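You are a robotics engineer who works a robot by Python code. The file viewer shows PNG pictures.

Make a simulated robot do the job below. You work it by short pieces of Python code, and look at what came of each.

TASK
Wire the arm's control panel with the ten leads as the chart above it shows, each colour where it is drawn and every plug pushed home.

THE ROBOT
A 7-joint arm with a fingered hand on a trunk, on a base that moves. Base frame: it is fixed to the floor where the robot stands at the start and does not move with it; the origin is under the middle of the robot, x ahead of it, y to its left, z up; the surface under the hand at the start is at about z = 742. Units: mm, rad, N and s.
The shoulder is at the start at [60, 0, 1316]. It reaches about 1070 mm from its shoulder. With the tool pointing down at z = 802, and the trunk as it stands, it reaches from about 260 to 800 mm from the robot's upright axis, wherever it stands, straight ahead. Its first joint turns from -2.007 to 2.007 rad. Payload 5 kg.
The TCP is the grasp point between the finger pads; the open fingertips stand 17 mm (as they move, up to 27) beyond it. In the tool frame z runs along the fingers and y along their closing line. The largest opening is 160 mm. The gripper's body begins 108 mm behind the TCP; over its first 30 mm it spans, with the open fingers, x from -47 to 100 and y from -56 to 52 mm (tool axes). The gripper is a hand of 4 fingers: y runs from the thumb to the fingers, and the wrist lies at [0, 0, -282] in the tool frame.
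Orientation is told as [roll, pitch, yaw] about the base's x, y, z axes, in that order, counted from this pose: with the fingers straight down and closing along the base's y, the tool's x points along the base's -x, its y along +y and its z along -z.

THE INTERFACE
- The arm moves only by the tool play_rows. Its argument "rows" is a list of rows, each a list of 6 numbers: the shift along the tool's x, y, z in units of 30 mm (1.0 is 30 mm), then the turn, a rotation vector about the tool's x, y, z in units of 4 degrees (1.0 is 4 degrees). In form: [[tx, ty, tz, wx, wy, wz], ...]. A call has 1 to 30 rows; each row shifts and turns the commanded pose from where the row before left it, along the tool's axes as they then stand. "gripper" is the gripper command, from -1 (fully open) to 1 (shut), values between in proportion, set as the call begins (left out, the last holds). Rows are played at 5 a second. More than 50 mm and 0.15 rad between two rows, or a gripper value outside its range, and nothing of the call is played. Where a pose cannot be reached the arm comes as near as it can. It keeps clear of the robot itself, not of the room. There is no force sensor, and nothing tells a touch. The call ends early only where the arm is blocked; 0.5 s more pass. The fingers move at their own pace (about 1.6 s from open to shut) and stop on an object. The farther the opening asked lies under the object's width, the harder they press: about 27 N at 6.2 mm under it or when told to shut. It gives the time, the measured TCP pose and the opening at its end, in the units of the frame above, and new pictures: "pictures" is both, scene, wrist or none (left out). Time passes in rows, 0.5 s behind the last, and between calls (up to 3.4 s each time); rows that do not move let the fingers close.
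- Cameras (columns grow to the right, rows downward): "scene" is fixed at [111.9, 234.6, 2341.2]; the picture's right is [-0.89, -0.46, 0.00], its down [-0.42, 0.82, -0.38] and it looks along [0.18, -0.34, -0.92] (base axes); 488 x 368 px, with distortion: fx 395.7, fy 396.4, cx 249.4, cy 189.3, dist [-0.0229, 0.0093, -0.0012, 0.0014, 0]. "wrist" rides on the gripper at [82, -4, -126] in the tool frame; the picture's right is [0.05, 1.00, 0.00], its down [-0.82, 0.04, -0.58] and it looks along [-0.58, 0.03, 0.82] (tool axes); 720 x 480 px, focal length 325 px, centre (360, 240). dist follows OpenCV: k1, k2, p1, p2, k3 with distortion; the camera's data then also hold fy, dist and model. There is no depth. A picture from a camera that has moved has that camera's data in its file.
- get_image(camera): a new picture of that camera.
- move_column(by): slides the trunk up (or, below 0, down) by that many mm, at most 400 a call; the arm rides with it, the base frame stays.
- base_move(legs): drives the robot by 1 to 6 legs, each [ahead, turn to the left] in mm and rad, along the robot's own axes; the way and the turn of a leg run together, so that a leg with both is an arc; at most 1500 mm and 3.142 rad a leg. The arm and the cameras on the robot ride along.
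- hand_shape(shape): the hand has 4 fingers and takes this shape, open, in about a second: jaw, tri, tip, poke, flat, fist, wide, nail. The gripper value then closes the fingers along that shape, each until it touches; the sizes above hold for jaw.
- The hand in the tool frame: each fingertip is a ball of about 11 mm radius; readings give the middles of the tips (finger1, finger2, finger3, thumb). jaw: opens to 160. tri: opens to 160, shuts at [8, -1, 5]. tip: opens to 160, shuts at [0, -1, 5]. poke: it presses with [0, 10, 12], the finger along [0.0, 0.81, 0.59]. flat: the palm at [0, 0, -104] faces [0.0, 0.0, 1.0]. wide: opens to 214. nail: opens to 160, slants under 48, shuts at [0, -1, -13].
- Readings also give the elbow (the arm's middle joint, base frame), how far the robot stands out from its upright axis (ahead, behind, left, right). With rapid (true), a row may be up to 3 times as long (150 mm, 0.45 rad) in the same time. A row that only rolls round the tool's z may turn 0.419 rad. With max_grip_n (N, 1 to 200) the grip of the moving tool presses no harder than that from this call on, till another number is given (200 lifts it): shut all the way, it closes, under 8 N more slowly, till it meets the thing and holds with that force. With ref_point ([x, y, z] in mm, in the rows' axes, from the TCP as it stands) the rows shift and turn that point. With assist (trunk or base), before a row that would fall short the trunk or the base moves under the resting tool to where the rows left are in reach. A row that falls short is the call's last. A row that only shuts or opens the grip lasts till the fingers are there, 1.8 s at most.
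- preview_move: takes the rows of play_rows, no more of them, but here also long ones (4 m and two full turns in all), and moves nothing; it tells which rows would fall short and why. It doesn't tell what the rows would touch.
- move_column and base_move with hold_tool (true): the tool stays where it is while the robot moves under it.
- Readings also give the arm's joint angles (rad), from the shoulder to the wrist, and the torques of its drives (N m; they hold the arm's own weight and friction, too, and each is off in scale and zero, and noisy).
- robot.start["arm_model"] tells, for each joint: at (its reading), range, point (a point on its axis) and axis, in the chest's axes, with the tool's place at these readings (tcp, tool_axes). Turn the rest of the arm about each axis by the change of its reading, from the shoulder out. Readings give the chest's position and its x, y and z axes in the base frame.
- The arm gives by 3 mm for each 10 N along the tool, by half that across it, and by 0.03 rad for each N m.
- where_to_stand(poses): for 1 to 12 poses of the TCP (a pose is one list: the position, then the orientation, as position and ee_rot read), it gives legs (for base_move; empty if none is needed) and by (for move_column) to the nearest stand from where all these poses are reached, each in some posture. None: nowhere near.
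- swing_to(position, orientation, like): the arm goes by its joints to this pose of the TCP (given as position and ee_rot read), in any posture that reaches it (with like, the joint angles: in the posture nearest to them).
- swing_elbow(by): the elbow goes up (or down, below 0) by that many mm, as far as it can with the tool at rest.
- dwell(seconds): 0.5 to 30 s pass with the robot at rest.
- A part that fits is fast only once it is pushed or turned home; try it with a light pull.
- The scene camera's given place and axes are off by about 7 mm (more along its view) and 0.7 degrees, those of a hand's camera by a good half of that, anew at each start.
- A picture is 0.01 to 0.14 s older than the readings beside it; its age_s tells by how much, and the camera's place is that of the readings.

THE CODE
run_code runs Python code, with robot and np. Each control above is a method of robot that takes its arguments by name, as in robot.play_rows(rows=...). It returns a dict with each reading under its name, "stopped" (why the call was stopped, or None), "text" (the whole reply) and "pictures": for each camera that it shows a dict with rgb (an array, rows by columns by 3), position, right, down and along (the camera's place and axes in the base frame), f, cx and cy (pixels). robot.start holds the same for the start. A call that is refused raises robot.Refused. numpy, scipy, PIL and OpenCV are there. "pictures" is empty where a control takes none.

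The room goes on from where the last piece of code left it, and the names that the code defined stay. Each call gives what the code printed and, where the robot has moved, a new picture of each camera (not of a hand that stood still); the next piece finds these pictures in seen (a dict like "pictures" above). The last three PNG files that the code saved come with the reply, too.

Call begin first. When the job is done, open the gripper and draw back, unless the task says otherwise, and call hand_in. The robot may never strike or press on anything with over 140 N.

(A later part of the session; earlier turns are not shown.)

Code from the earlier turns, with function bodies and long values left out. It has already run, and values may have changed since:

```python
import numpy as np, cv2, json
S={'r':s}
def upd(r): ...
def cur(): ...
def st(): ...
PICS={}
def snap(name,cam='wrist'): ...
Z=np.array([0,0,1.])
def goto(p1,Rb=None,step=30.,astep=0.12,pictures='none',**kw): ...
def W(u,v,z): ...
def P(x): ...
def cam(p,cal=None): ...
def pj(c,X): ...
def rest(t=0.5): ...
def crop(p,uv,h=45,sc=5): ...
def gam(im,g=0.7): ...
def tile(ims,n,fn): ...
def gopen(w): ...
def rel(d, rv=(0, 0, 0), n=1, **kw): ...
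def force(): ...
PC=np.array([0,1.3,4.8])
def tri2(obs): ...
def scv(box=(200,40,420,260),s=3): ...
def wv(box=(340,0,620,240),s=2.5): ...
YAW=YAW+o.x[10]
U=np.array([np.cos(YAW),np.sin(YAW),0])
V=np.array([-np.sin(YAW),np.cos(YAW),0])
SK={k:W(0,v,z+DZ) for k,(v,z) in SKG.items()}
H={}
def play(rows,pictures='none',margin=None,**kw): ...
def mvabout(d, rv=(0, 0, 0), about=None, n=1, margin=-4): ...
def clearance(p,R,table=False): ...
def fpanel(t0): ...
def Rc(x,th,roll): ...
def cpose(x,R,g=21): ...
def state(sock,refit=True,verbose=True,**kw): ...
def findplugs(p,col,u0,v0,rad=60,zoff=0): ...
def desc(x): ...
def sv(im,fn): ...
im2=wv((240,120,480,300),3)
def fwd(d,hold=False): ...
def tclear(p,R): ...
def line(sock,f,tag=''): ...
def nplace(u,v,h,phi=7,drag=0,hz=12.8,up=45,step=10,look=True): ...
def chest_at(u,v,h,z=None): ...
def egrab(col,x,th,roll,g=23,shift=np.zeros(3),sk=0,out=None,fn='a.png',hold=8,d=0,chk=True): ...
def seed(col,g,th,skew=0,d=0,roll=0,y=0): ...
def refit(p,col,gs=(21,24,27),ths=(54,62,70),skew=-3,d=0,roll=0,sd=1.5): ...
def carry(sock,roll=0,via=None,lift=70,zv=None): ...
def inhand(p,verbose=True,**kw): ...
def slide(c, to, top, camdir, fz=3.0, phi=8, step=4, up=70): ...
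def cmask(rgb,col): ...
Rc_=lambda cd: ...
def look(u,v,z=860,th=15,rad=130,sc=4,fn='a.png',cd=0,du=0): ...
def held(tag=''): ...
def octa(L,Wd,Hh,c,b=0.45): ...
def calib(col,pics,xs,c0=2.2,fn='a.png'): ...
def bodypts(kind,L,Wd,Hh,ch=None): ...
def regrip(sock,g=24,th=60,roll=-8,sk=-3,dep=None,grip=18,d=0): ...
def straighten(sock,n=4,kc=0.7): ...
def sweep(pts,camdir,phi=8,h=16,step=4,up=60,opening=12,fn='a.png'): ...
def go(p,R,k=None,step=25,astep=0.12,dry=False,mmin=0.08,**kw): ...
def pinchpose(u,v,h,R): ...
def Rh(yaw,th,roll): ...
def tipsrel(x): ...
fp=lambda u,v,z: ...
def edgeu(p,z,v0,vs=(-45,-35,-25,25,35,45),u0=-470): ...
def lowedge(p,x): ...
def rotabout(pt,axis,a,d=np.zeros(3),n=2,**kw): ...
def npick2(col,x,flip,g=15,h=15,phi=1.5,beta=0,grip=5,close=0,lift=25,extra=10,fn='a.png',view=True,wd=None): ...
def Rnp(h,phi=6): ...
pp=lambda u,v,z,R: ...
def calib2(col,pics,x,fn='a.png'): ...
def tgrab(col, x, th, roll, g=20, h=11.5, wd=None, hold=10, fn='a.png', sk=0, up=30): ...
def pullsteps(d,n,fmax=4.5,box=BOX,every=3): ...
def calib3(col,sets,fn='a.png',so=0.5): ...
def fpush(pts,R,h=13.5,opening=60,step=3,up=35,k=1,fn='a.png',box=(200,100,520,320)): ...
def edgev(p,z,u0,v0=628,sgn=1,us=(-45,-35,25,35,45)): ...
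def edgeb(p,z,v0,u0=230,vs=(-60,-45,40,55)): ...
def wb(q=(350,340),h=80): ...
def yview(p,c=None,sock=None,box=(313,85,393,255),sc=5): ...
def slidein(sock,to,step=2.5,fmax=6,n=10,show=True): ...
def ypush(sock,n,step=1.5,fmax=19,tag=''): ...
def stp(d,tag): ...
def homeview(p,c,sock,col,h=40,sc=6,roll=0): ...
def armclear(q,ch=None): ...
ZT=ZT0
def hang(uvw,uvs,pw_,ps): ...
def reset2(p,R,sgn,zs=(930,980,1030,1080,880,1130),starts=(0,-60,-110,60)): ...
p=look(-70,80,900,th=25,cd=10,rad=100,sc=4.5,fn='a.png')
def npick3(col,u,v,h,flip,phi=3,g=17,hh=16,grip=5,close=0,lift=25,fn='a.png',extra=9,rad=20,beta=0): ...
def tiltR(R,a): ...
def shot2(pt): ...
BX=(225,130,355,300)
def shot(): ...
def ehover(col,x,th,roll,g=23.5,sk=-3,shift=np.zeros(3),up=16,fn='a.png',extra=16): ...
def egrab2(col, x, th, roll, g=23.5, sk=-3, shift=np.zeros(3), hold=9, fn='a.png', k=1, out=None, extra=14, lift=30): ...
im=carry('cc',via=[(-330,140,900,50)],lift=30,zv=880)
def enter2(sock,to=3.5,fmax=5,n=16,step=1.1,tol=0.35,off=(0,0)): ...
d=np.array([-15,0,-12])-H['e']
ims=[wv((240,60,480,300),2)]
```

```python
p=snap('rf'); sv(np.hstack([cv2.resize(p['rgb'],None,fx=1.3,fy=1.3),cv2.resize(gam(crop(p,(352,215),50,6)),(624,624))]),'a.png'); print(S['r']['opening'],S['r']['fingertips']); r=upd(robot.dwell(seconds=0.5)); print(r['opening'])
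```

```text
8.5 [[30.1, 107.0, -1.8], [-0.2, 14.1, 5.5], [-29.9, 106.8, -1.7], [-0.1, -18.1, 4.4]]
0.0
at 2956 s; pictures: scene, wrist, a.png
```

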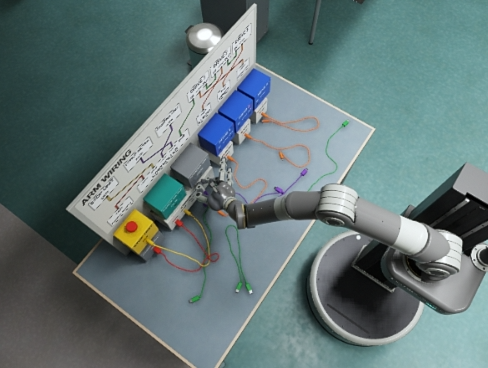

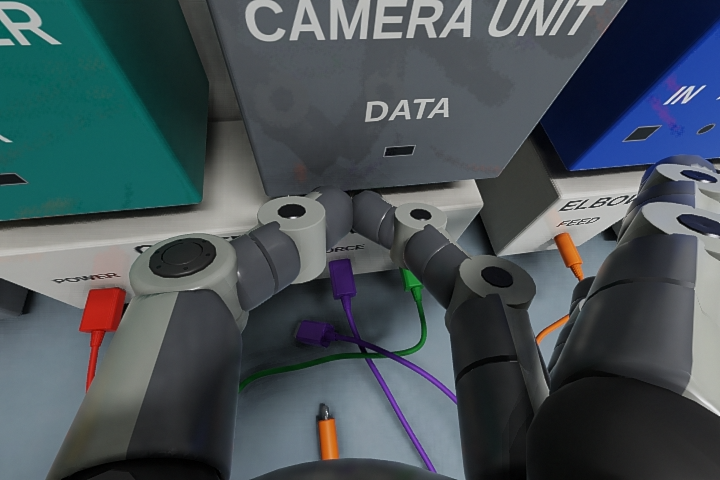

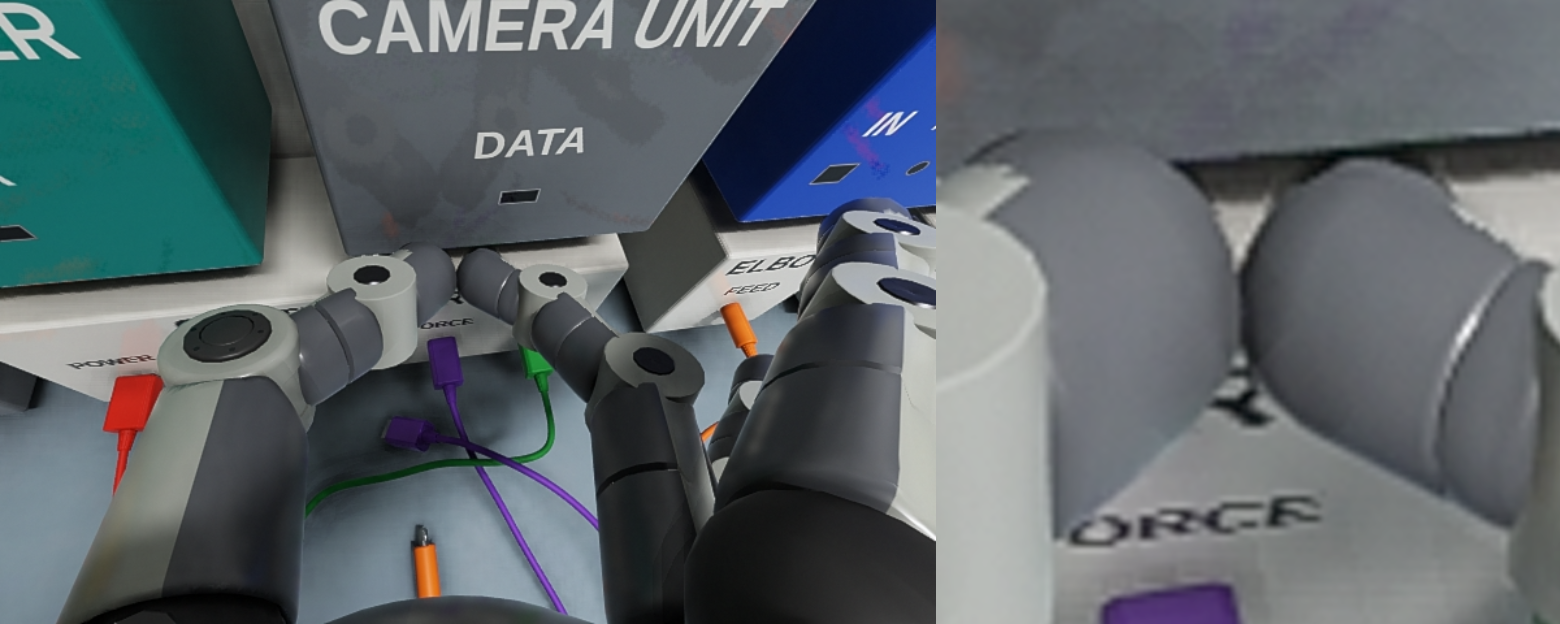

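```python
R=cur()[1]; goto(cur()[0]-U*70+Z*10,R,12,margin=-8)
pics=[]
for (u,v,z,h,th) in [(-110,60,850,-30,45),(-120,0,850,25,45)]:
    go(W(u,v,z),Rh(h,th,0),gripper=gopen(100)); rest(); pics.append(snap('c%d'%len(pics)))
tile([gam(cv2.resize(q['rgb'],None,fx=1.38,fy=1.38,interpolation=cv2.INTER_CUBIC),0.7) for q in pics],2,'a.png')
```

```text
posture differs [ 1.89  0.95  0.5   1.77  0.21 -0.27  0.9 ] {'q': array([ 1.53,  0.87,  0.04,  1.77, -0.55, -0.37,  1.99]), 'margin': np.float64(0.43), 'q6min': np.float64(0.33), 'err': np.float64(0.0)}
at 2963 s; pictures: scene, wrist, a.png
```

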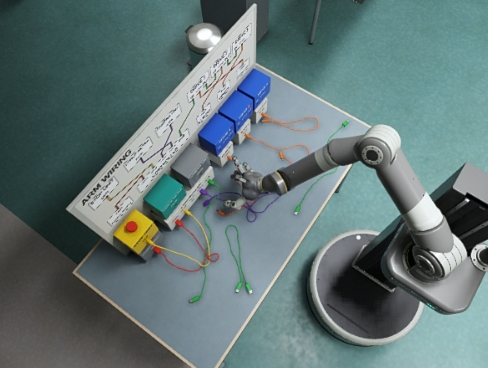

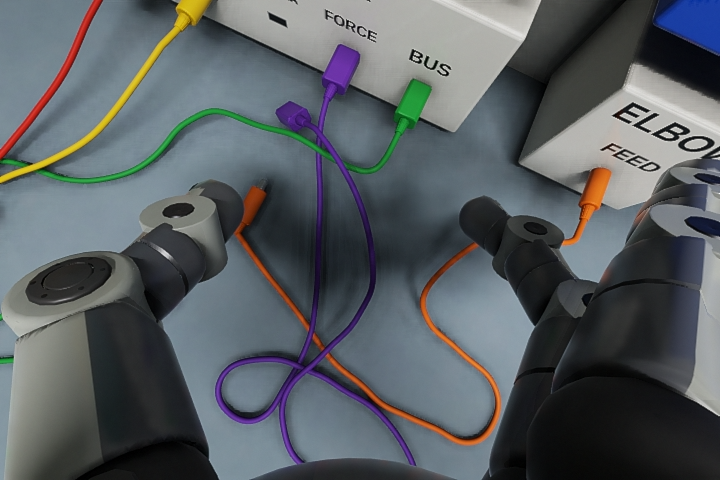

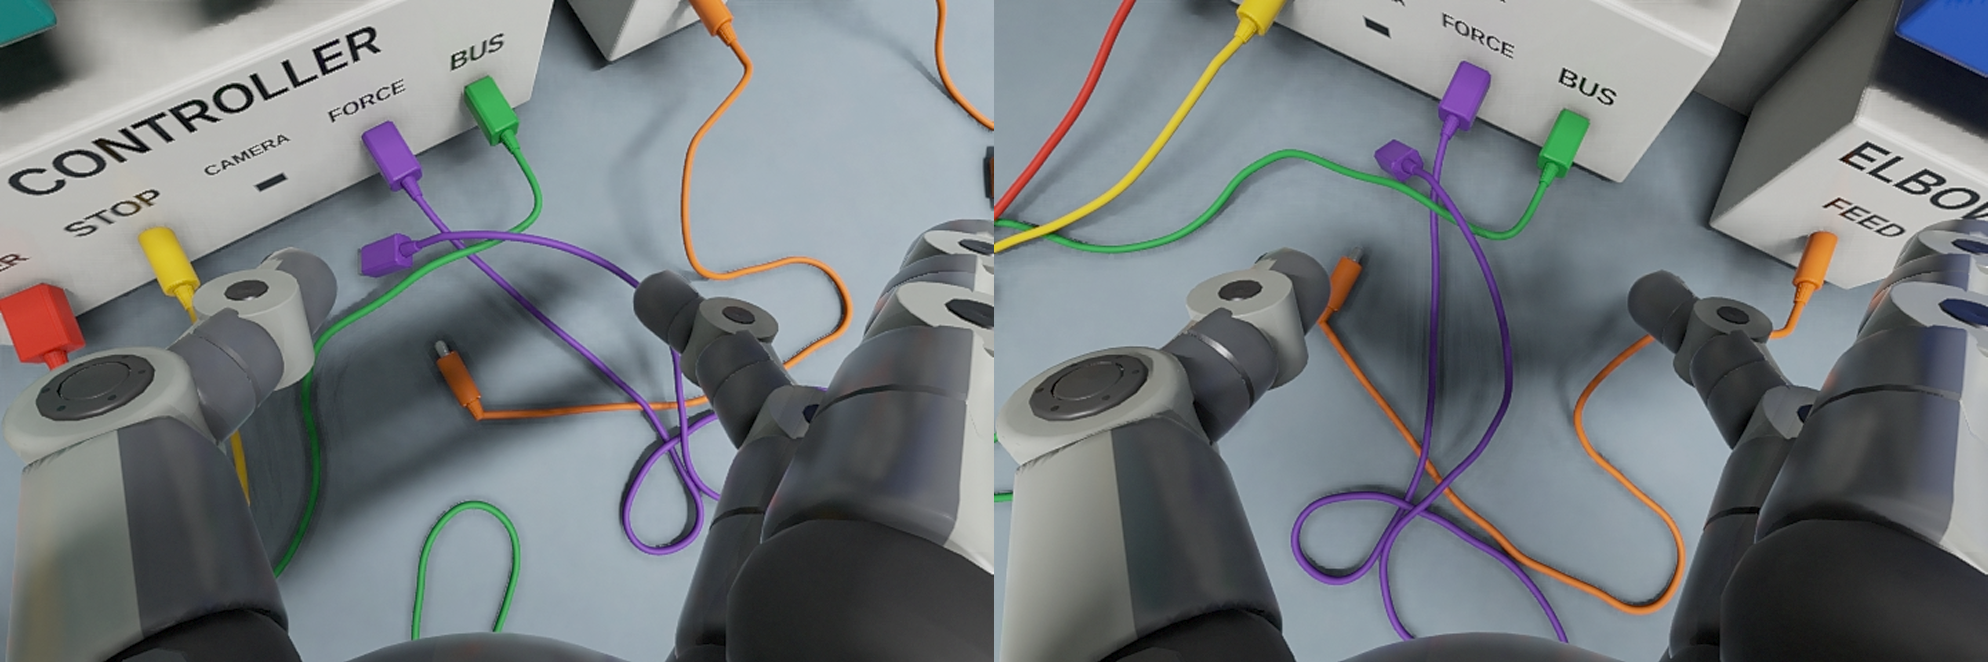

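```python
from scipy.interpolate import splprep,splev
def curve3(pA,ptsA,pB,ptsB):
    tck,_=splprep(np.array(ptsB,float).T,s=0,k=min(3,len(ptsB)-1)); B=np.array(splev(np.linspace(-.05,1.05,400),tck)).T; out=[]
    for a in ptsA:
        best=min(((np.linalg.norm(pj(cam(pB),X)-b)+np.linalg.norm(pj(cam(pA),X)-a),X) for b in B[::2] for X in [tri2([(pA,a),(pB,b)])]),key=lambda t:t[0]); out.append(best[1]); print(np.round(a),(P(best[1])-[0,0,ZT]).round(1),round(best[0],1))
    return np.array(out)
A_=np.array([(412,247),(440,239),(480,235),(520,238),(560,247),(600,263),(635,283)])/1.38
B_=np.array([(418,163),(426,170),(451,197),(476,232),(498,280),(512,340),(514,400)])/1.38
C3=curve3(pics[0],A_,pics[1],B_)
print('green'); curve3(pics[0],np.array([(400,288),(440,262),(480,247),(520,229)])/1.38,pics[1],np.array([(300,153),(340,166),(390,181),(430,203),(470,228),(505,237),(535,215)])/1.38)
print('p1'); curve3(pics[0],np.array([(430,215),(470,258),(520,300),(580,345)])/1.38,pics[1],np.array([(452,135),(443,170),(441,230),(440,330),(437,400)])/1.38)
```

```text
[299. 179.] [-55.4  66.2  37.4] 0.3
[319. 173.] [-68.3  56.6  65.3] 1.1
[348. 170.] [-74.3  40.4  64.6] 0.1
[377. 172.] [-81.1  22.6  54.6] 0.1
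[406. 179.] [-92.8   6.6  49.9] 0.1
[435. 191.] [-108.3   -7.7   46.4] 0.2
[460. 205.] [-124.9  -18.8   43.7] 0.1
green
[290. 209.] [-68.5  80.8  30.3] 0.2
[319. 190.] [-42.6  47.3 -47.4] 0.0
[348. 179.] [-58.   26.9  -7.5] 0.1
[377. 166.] [-70.7  12.7  31.3] 0.2
p1
[312. 156.] [-48.8  52.1  46.8] 0.1
[341. 187.] [-73.1  43.8  35.4] 0.0
[377. 217.] [-102.1   30.    23.5] 0.4
[420. 250.] [-137.7   14.    20.8] 0.0
at 2963 s; pictures: none, as the robot has not moved
```

```python
pt=C3[5]; R=Rh(28,48,-18); pg=pt-R@PC
print(clearance(pg,R),tclear(pg,R))
play([[0]*6]*2,gripper=gopen(26),max_grip_n=4)
go(pg+Z*45,R); goto(pg,R,8); rest(); p=snap('cb'); im=gam(crop(p,(355,205),70,4),0.7)
ims=[im]
r=play([[0]*6]*4,gripper=1,max_grip_n=4); print(r['opening'],r['fingertips']); ims.append(gam(crop(snap('cb2'),(355,205),70,4),0.7))
rel(Z*20,n=3); ims.append(gam(crop(snap('cb3'),(355,205),70,4),0.7)); print(S['r']['opening']); tile(ims,3,'a.png')
```

```text
(np.float64(50.27546767387078), np.int64(9), np.int64(2)) [162. 150.  87. 114. 145. 161. 121.  80.  76. 112.  70.  90.  47. 119.  76.  33.  29.  79.]
0.1 [[29.6, 112.1, -4.3], [-0.1, 9.1, 7.6], [-30.3, 112.2, -5.8], [-0.3, -14.5, 5.8]]
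0.1
at 2971 s; pictures: scene, wrist, a.png
```

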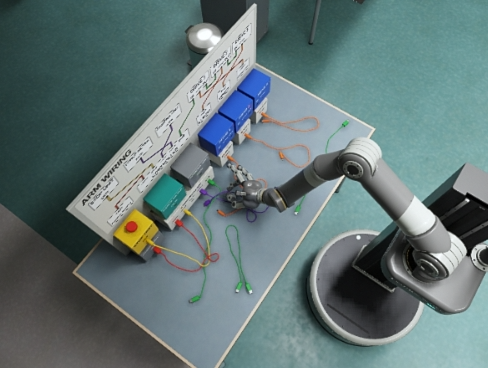

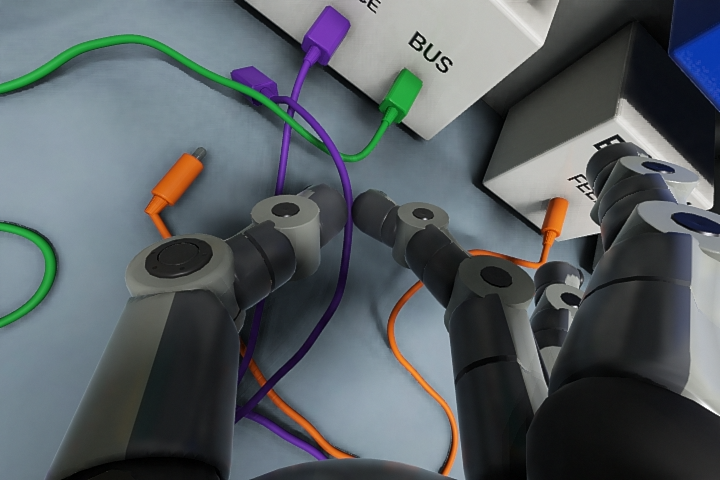

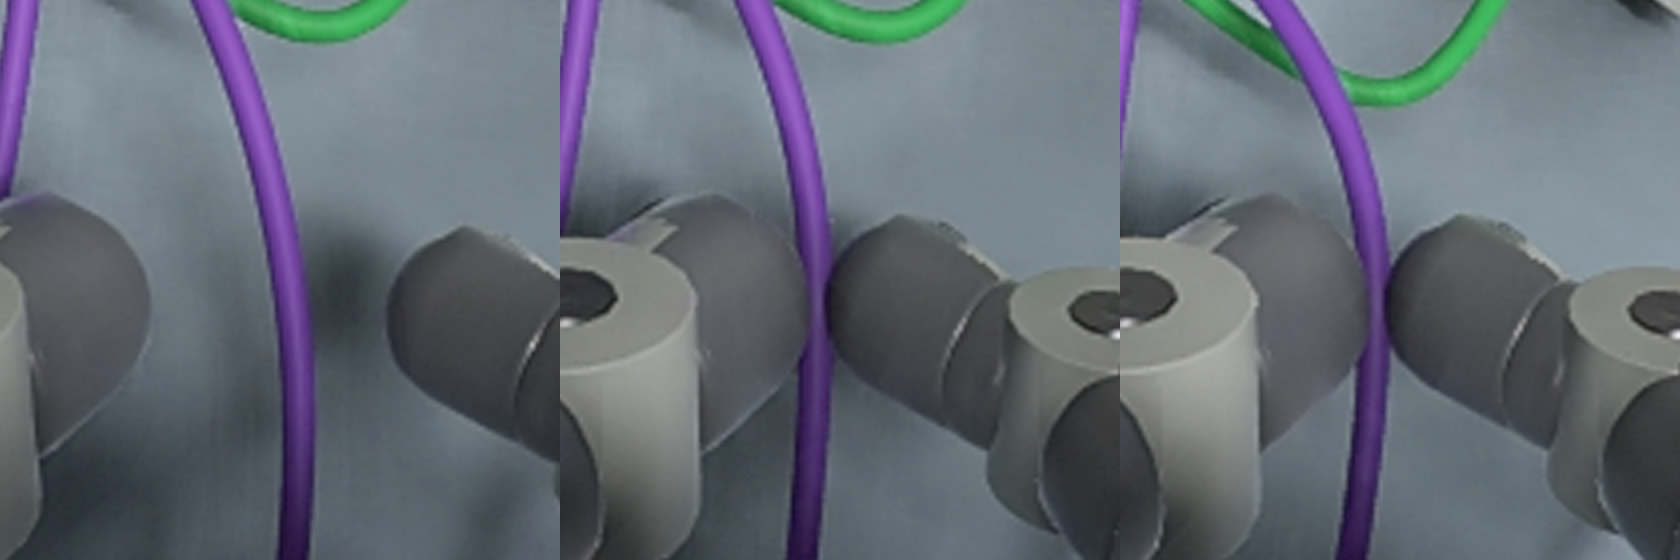

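```python
ims=[]
for d in (Z*30+V*15+U*8,Z*35+V*15+U*5,Z*45):
    rel(d,n=5); ims.append(gam(wv((130,0,490,300),1.6),0.7))
tile(ims,3,'a.png')
```

```text
at 2976 s; pictures: scene, wrist, a.png
```

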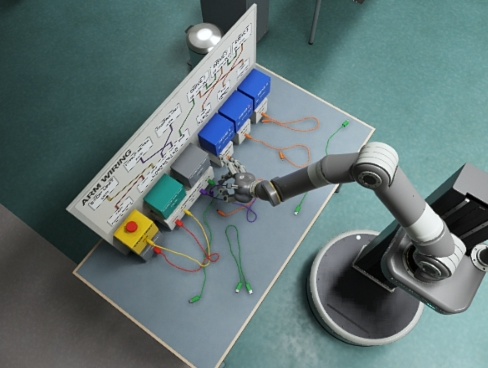

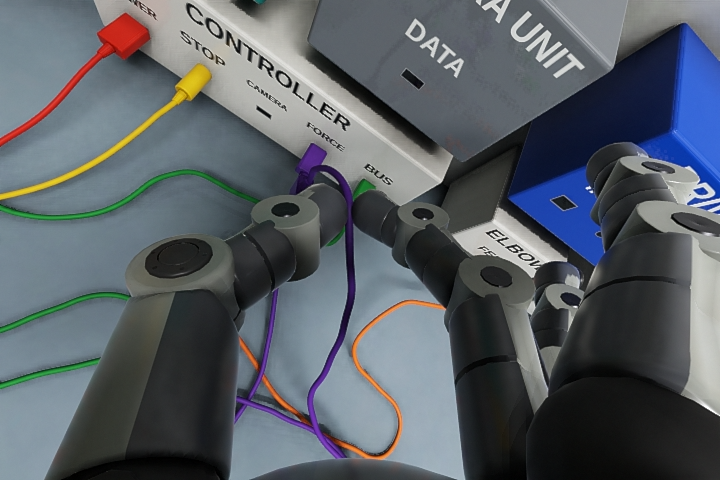

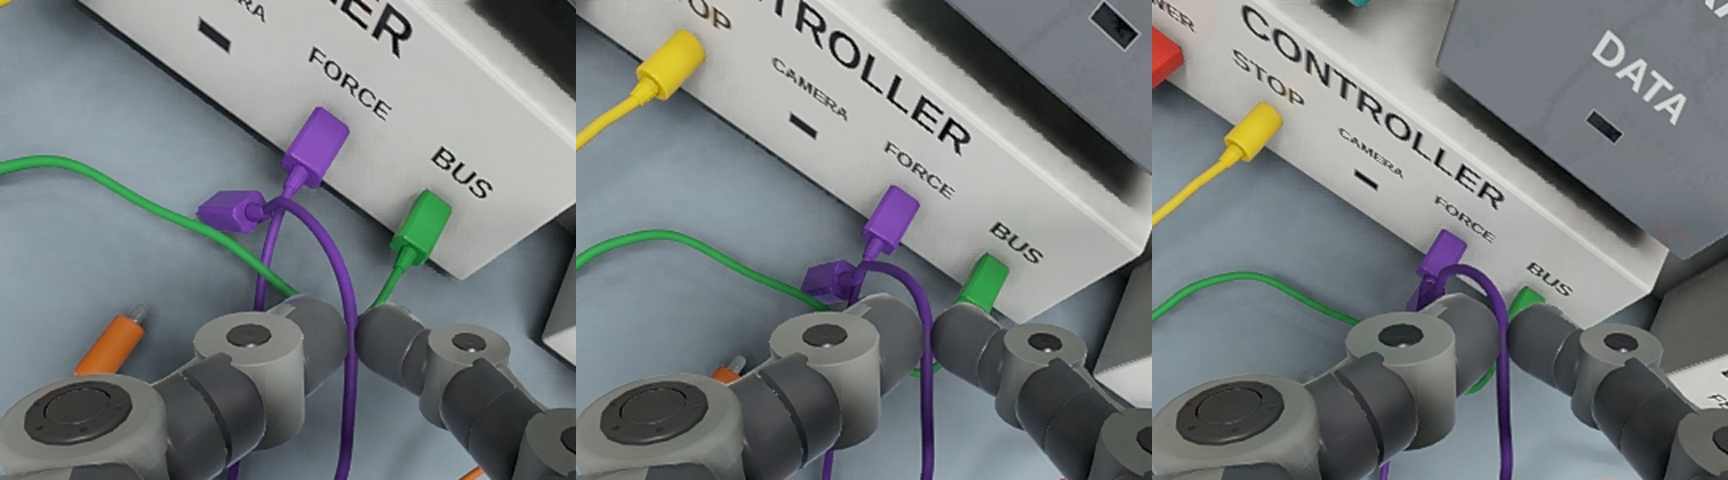

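```python
rel(Z*45,n=5); R=Rh(50,45,-10); go(W(-220,40,950),R,step=12,astep=0.08)
R=Rh(88,45,-10); go(W(-385,130,900),R,step=12,astep=0.08); rest(); st()
sv(np.hstack([cv2.resize(scv(BX,4),(551,720)),wv((0,0,720,480),1.5)]),'a.png')
```

```text
[(38, {'q': array([ 1.66,  0.6 ,  0.21,  2.23, -1.37, -0.75,  1.9 ]), 'margin': np.float64(0.02), 'q6min': np.float64(0.34), 'err': np.float64(0.0)}), (-322, {'q': array([ 1.48,  0.59,  0.  ,  2.23,  4.99, -0.87,  1.94]), 'margin': np.float64(-2.13), 'q6min': np.float64(0.3), 'err': np.float64(0.001)})]
preview: every row is in reach | fingertips at the last pose, as now bent (base frame): [[323.0, -102.0, 944.0], [234.0, -98.0, 896.0], [323.0, -145.0, 902.0], [210.0, -94.0, 892.0]]
pos [223.3, -100.8, 900.8] rot [0.31, 0.77, -1.567] open 0.1 q [1.641, 0.597, 0.18, 2.238, -1.351, -0.761, 1.895] t 2984.9
at 2985 s; pictures: scene, wrist, a.png
```

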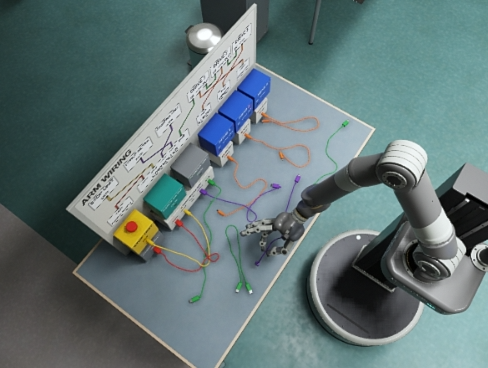

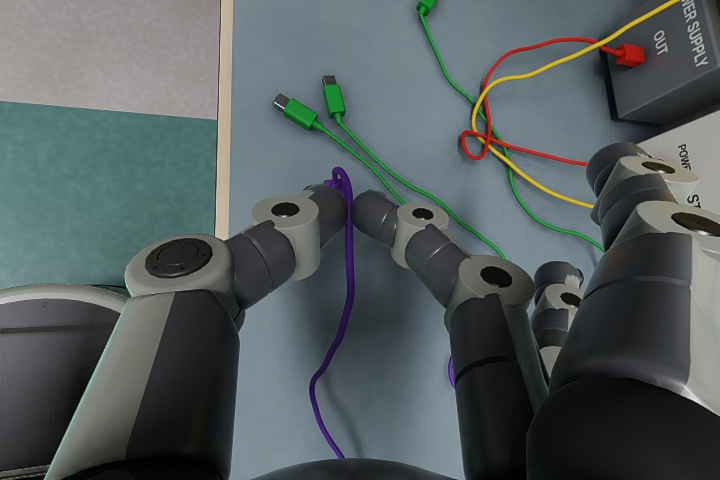

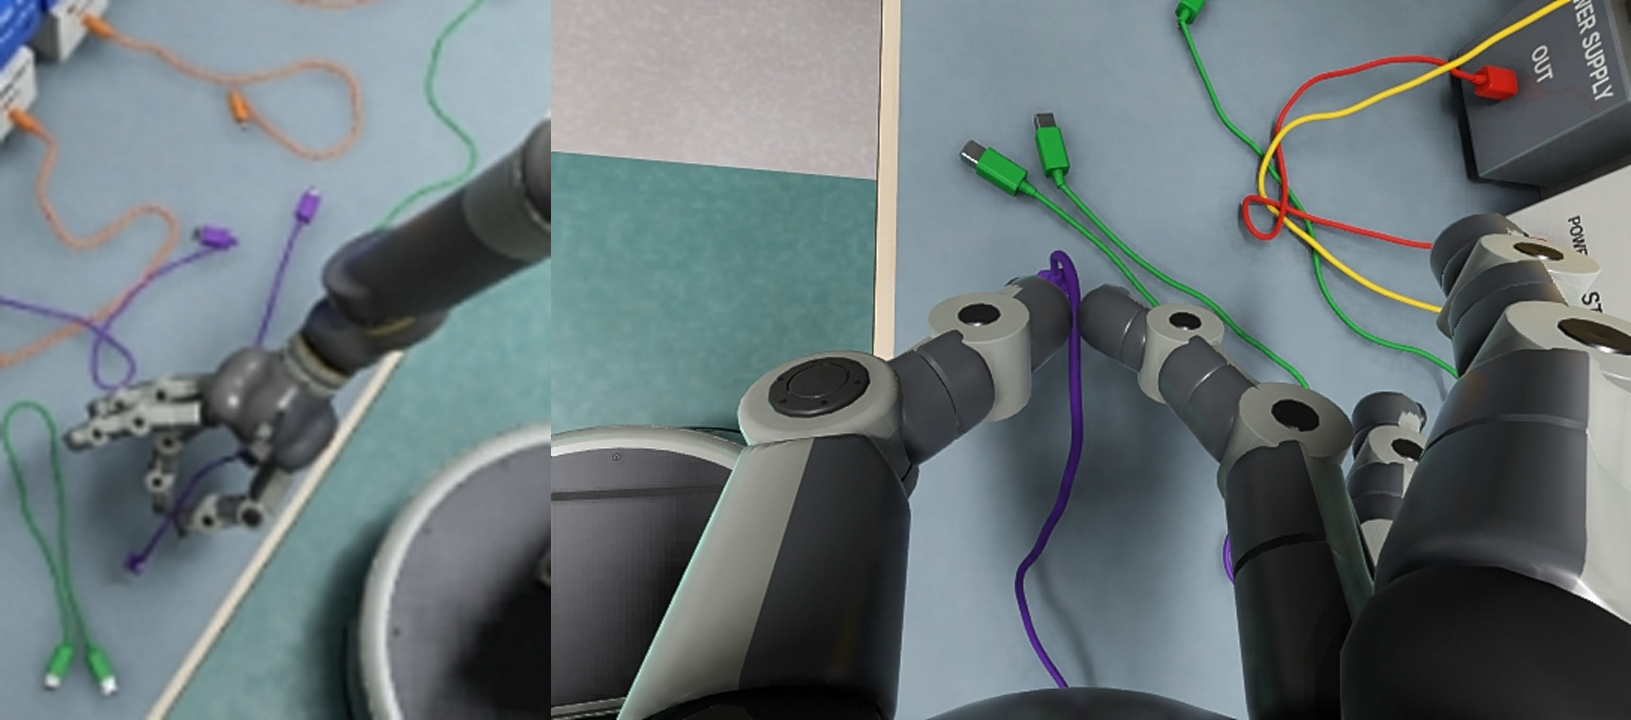

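```python
fwd(-130,hold=True); ims=[]
for (u,v,z) in [(-430,165,865),(-432,150,835),(-432,115,800),(-432,85,765)]:
    goto(W(u,v,z),R,8); ims.append(gam(wv((200,0,500,300),1.6),0.8))
tile(ims,4,'a.png')
```

```text
base [-854.77 -287.59] 89.2 None []
at 2996 s; pictures: scene, wrist, a.png
```

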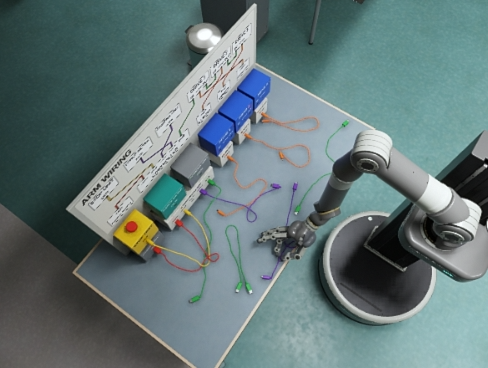

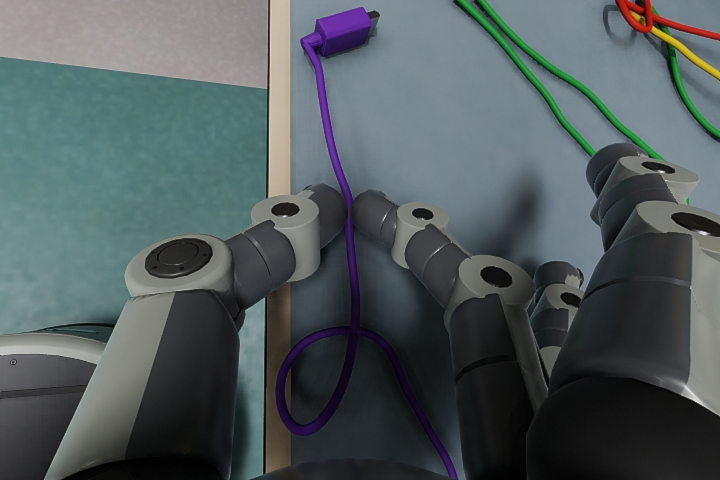

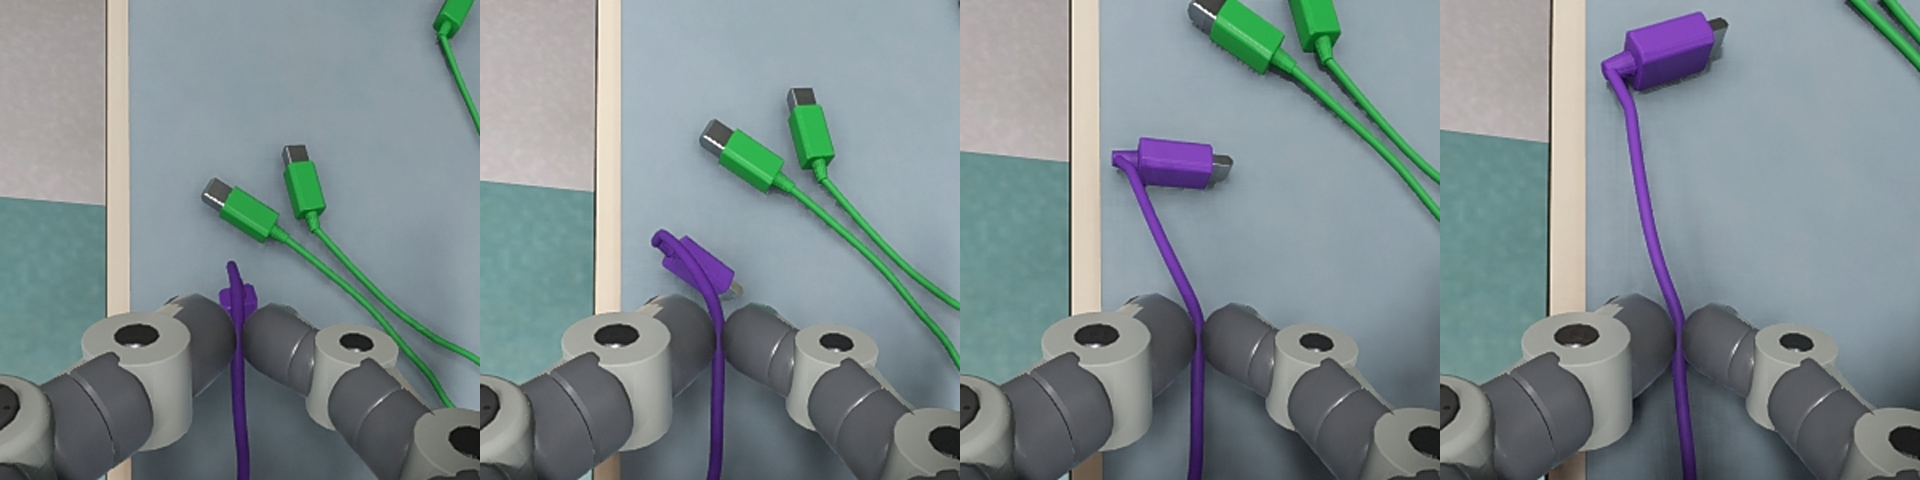

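```python
rel(U*25,n=3); play([[0]*6]*2,gripper=gopen(30)); rel(Z*60,n=4); rel(Z*120+U*40,n=5)
R=Rc_(90); reset2(W(-380,-100,950),R,+1); upd(robot.hand_shape(shape='nail'))
p=look(-370,-30,930,th=10,cd=90,rad=230,sc=2.1)
print([(desc(x),round(s,2)) for x,s in findplugs(p,'purple',-345,-205,70)])
```

```text
swung 930 (np.float64(152.0), array([-380., -114.,  924.]), array([-261.,   86.,  945.]))
pos [199.0, -328.6, 929.4] rot [0.035, -0.001, -1.706] open 30.7 q [1.271, 0.438, -0.012, 2.012, -0.209, 0.766, 0.086] t 3005.5
[('(-311.6,-221.8) h-75.0', 1.18), ('(-329.7,-170.6) h115.0', 0.77)]
at 3008 s; pictures: scene, wrist, a.png
```

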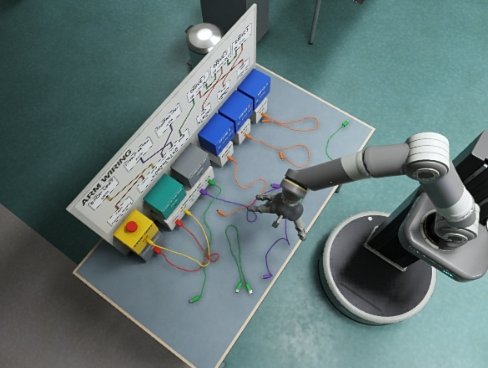

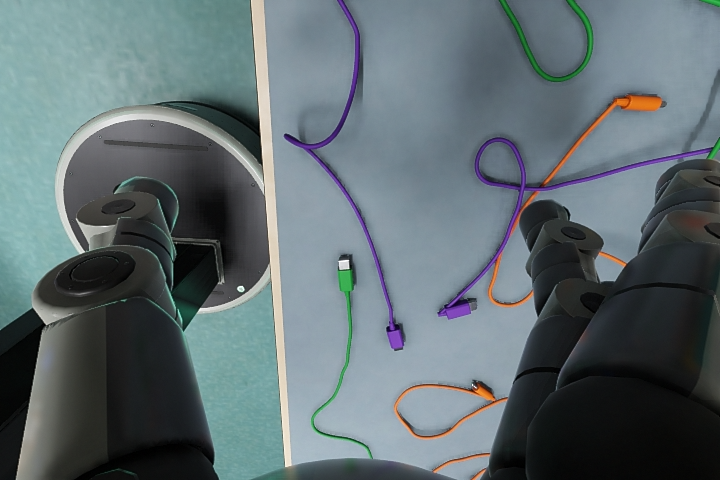

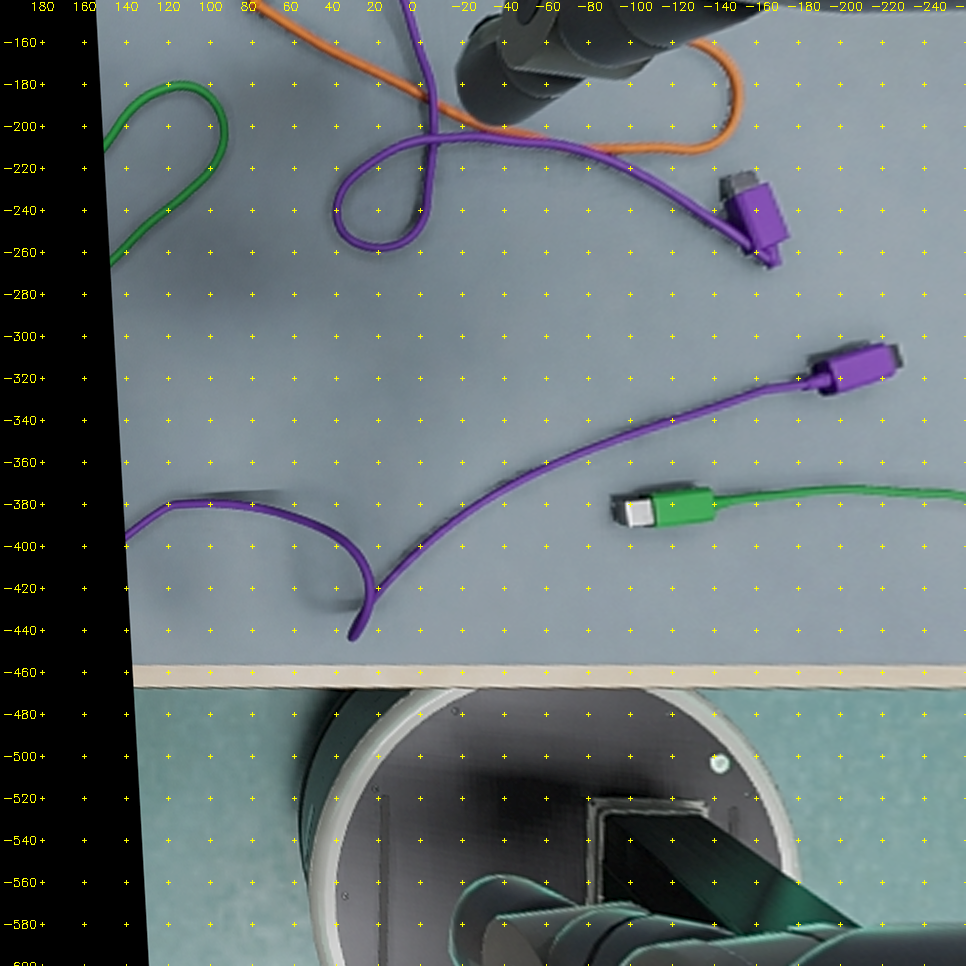

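```python
x=npick3('purple',-311.6,-221.8,-75,1)
if 6<S['r']['opening']<11:
    R=Rnp(-75,3); goto(W(-350,-100,950),R,12); held(); upd(robot.move_column(by=130)); R=Rnp(0,3); go(W(-370,30,1200),R,step=12,astep=0.1); held()
    R=Rnp(90,5); go(W(-380,60,1330),R,step=10,astep=0.1); held(); st(); sv(np.hstack([cv2.resize(scv(BX,4),(551,720)),wv((0,0,720,480),1.5)]),'b.png')
```

```text
posture differs [ 0.98  0.89 -0.7   1.77  0.49  0.96  2.12] {'q': array([ 1.51,  0.75,  0.  ,  1.78, -0.22,  0.78,  2.74]), 'margin': np.float64(0.26), 'q6min': np.float64(0.6), 'err': np.float64(0.001)}
plug purple P [-312.22 -217.98  747.7 ] yaw -72.2 pitch,roll [0.01 0.01] bias 0.49 n 74 med 0.06
plug purple P [-312.4  -219.18  747.7 ] yaw -72.0 pitch,roll [0.02 0.01] bias 0.52 n 89 med 0.11
down [24.1 17.5 26.8 17.4] [-0.9  0.4  2.6]
held 8.0 [[30.3, 105.8, 0.0], [-0.8, 12.3, -11.8], [-29.9, 100.2, 1.7], [0.4, -19.1, -14.7]]
 opening 7.9 z 949
 opening 7.9 z 1200
 opening 7.7 z 1329
pos [217.5, -170.4, 1328.6] rot [0.083, 0.005, -1.71] open 7.7 q [0.693, 0.281, -0.367, 1.499, -0.394, 1.557, 0.049] t 3039.0
at 3039 s; pictures: scene, wrist, a.png, b.png
```

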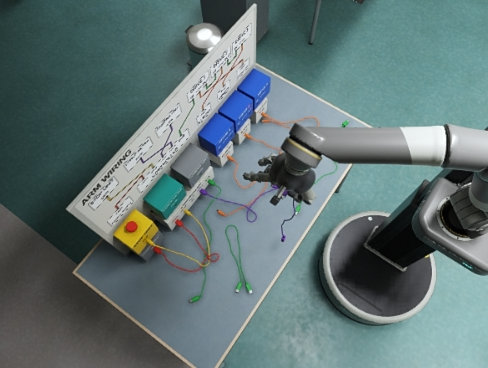

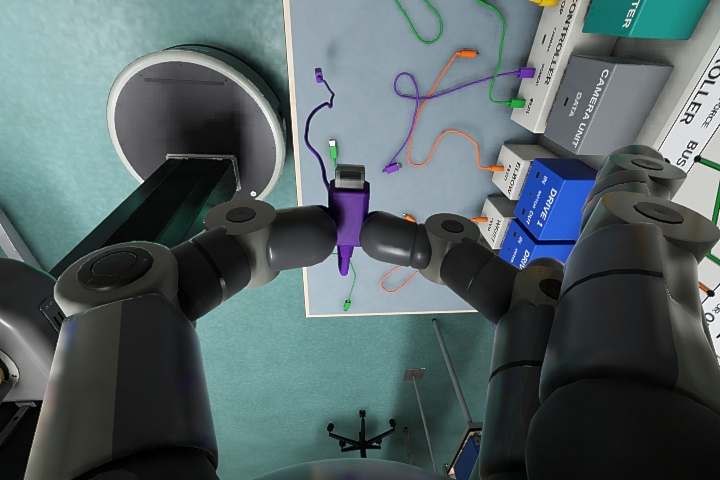

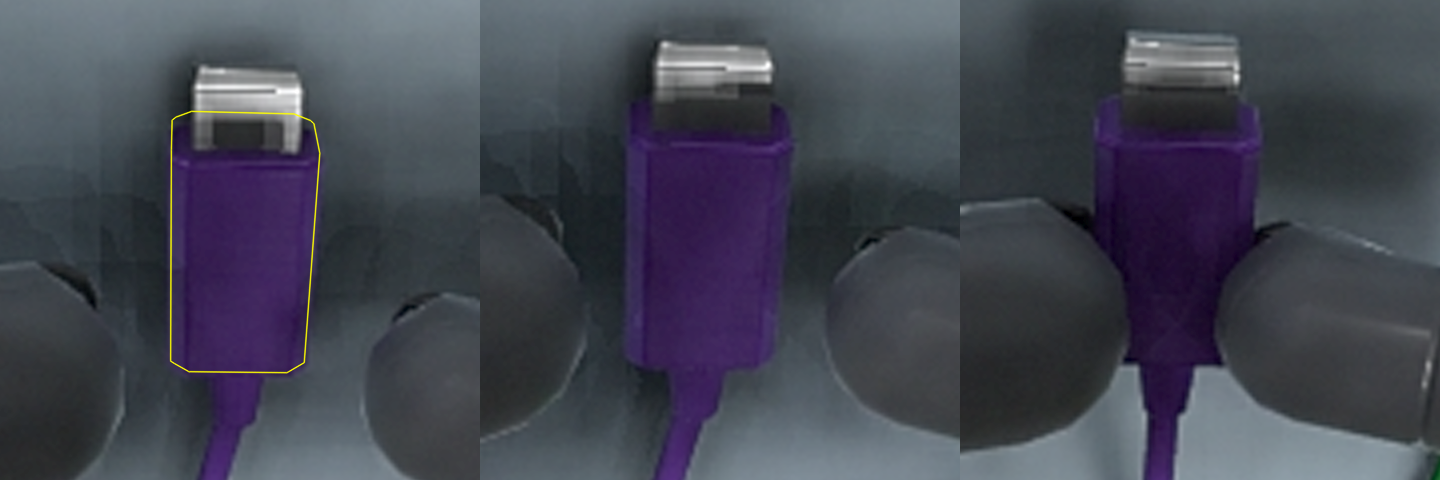

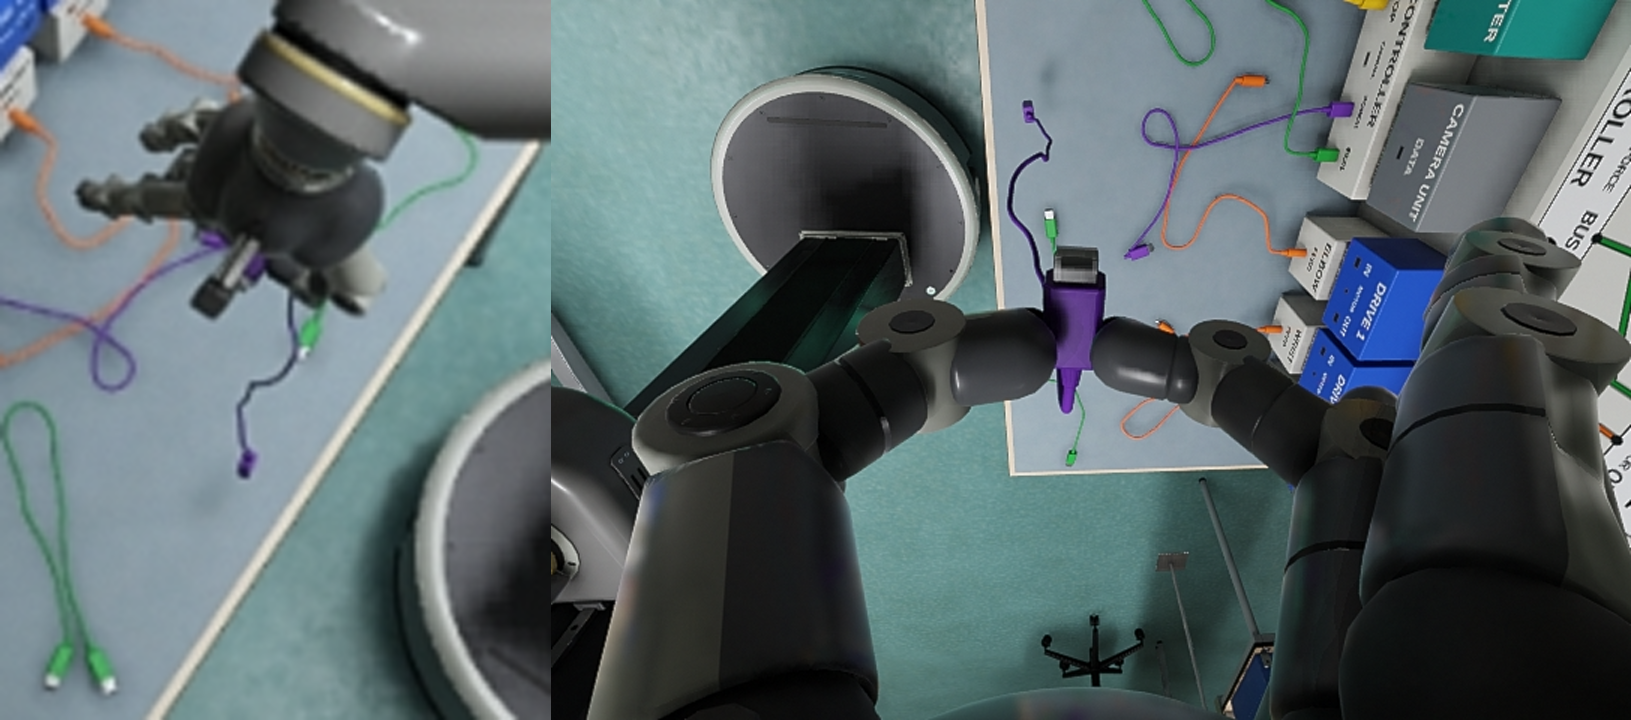

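```python
ims=[]
goto(W(-330,-100,1320),R,10); fwd(-100,hold=True); goto(W(-318,-270,1275),R,10); held()
for (u,v,z) in [(-318,-160,1235),(-320,-50,1160)]:
    goto(W(u,v,z),R,10); held()
ims.append(shot()); fwd(100,hold=True); upd(robot.move_column(by=-130)); held(); print(P(cur()[0]))
for (u,v,z) in [(-350,80,970),(-405,160,840)]:
    go(W(u,v,z),R,step=10); held(); ims.append(shot())
R=Rnp(88,7); go(pp(-452,190,32,R),R,step=10); held(); ims.append(shot())
tile(ims,4,'a.png'); st()
```

```text
base [-855.44 -387.13] 89.1 None []
 opening 7.6 z 1275
 opening 7.6 z 1236
 opening 7.6 z 1159
base [-857.39 -290.66] 89.0 None []
 opening 7.6 z 1030
[-318.75  -52.46 1030.5 ]
 opening 7.6 z 969
 opening 7.6 z 842
 opening 7.6 z 758
pos [166.8, -33.8, 758.4] rot [0.122, -0.007, -1.733] open 7.6 q [0.469, 0.942, -0.3, 1.712, 0.176, 0.534, 0.534] t 3074.7
at 3075 s; pictures: scene, wrist, a.png
```

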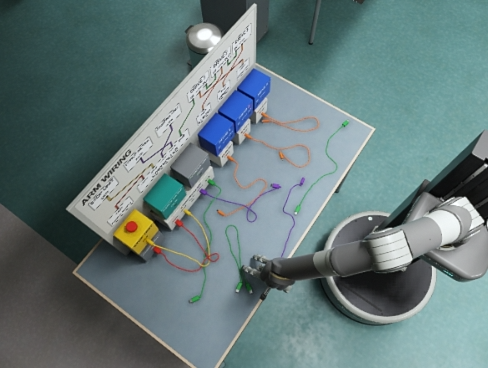

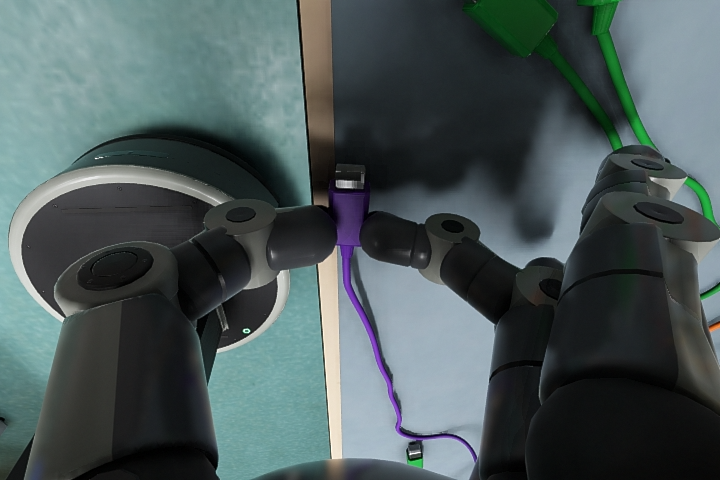

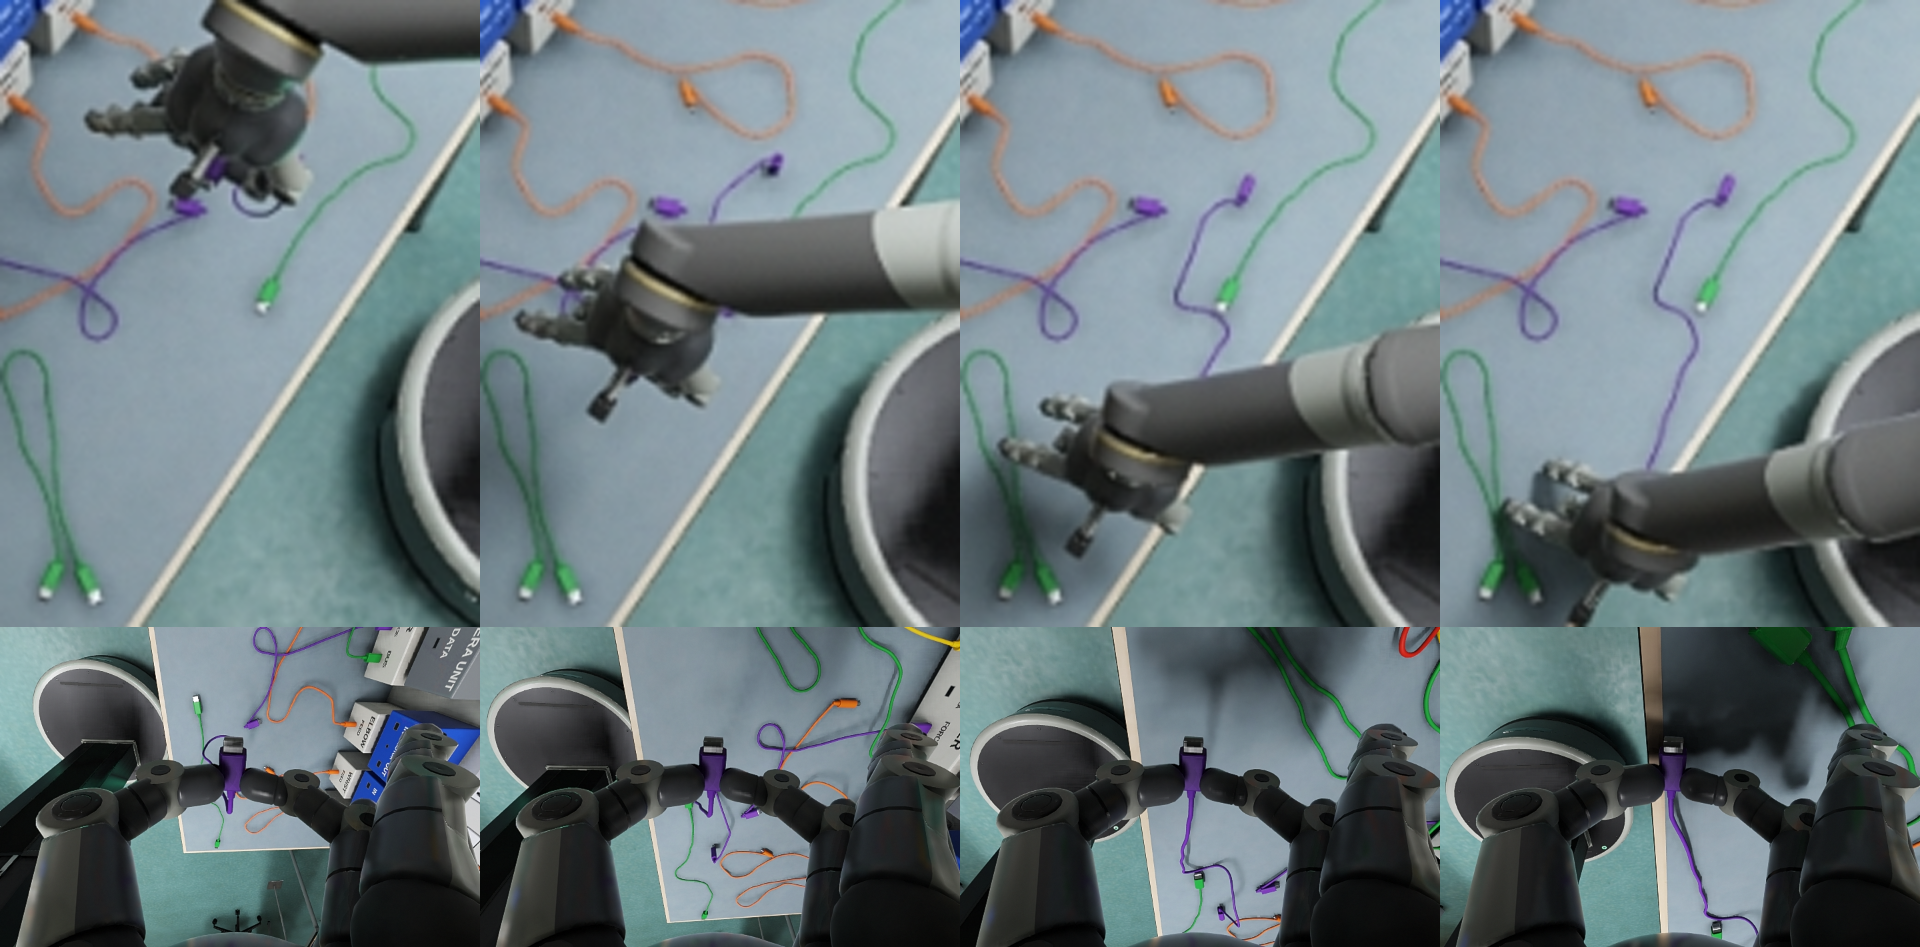

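```python
x=nplace(-460.5,182,86,phi=7,hz=15.5); print(desc(x), edgeu(PICS['pl'],ZT,200))
goto(cur()[0]+Z*180+U*40,cur()[1]); upd(robot.hand_shape(shape='tip'))
x0=x.copy(); x0[3]=YAW+np.radians(92); R=Rc(x0,58,-12); reset2(cpose(x0,R,23),R,-1)
x,de=ehover('purple',x,58,-12,sk=-3)
```

```text
tips [20.8 18.3 15.9 16.3] [0.5 0.5 5.5]
plug purple P [-463.72  201.66  747.7 ] yaw 92.7 pitch,roll [ 0.   -0.02] bias 0.25 n 73 med 0.07
(-463.7,201.7) h92.7 [-469.  -468.9 -469.  -468.9 -468.9 -469. ]
swung 930 (np.float64(135.0), array([-465.,  120.,  899.]), array([-301.,  184.,  967.]))
pos [151.8, -45.2, 930.0] rot [0.44, 0.977, -1.349] open 159.8 q [1.131, 0.625, 0.019, 2.288, -0.81, -1.066, 1.808] t 3088.4
plug purple P [-464.7   200.11  747.7 ] yaw 93.0 pitch,roll [ 0.01 -0.03] bias -0.39 n 78 med 0.13
plug purple P [-463.35  199.74  747.7 ] yaw 93.3 pitch,roll [ 0.04 -0.07] bias -0.43 n 92 med 0.15
edge [-469.7 -469.6 -469.5 -469.5 -469.5] axis at pinch [-462.   176.3  747.7] from edge 7.5
at 3095 s; pictures: scene, wrist, b.png, a.png
```

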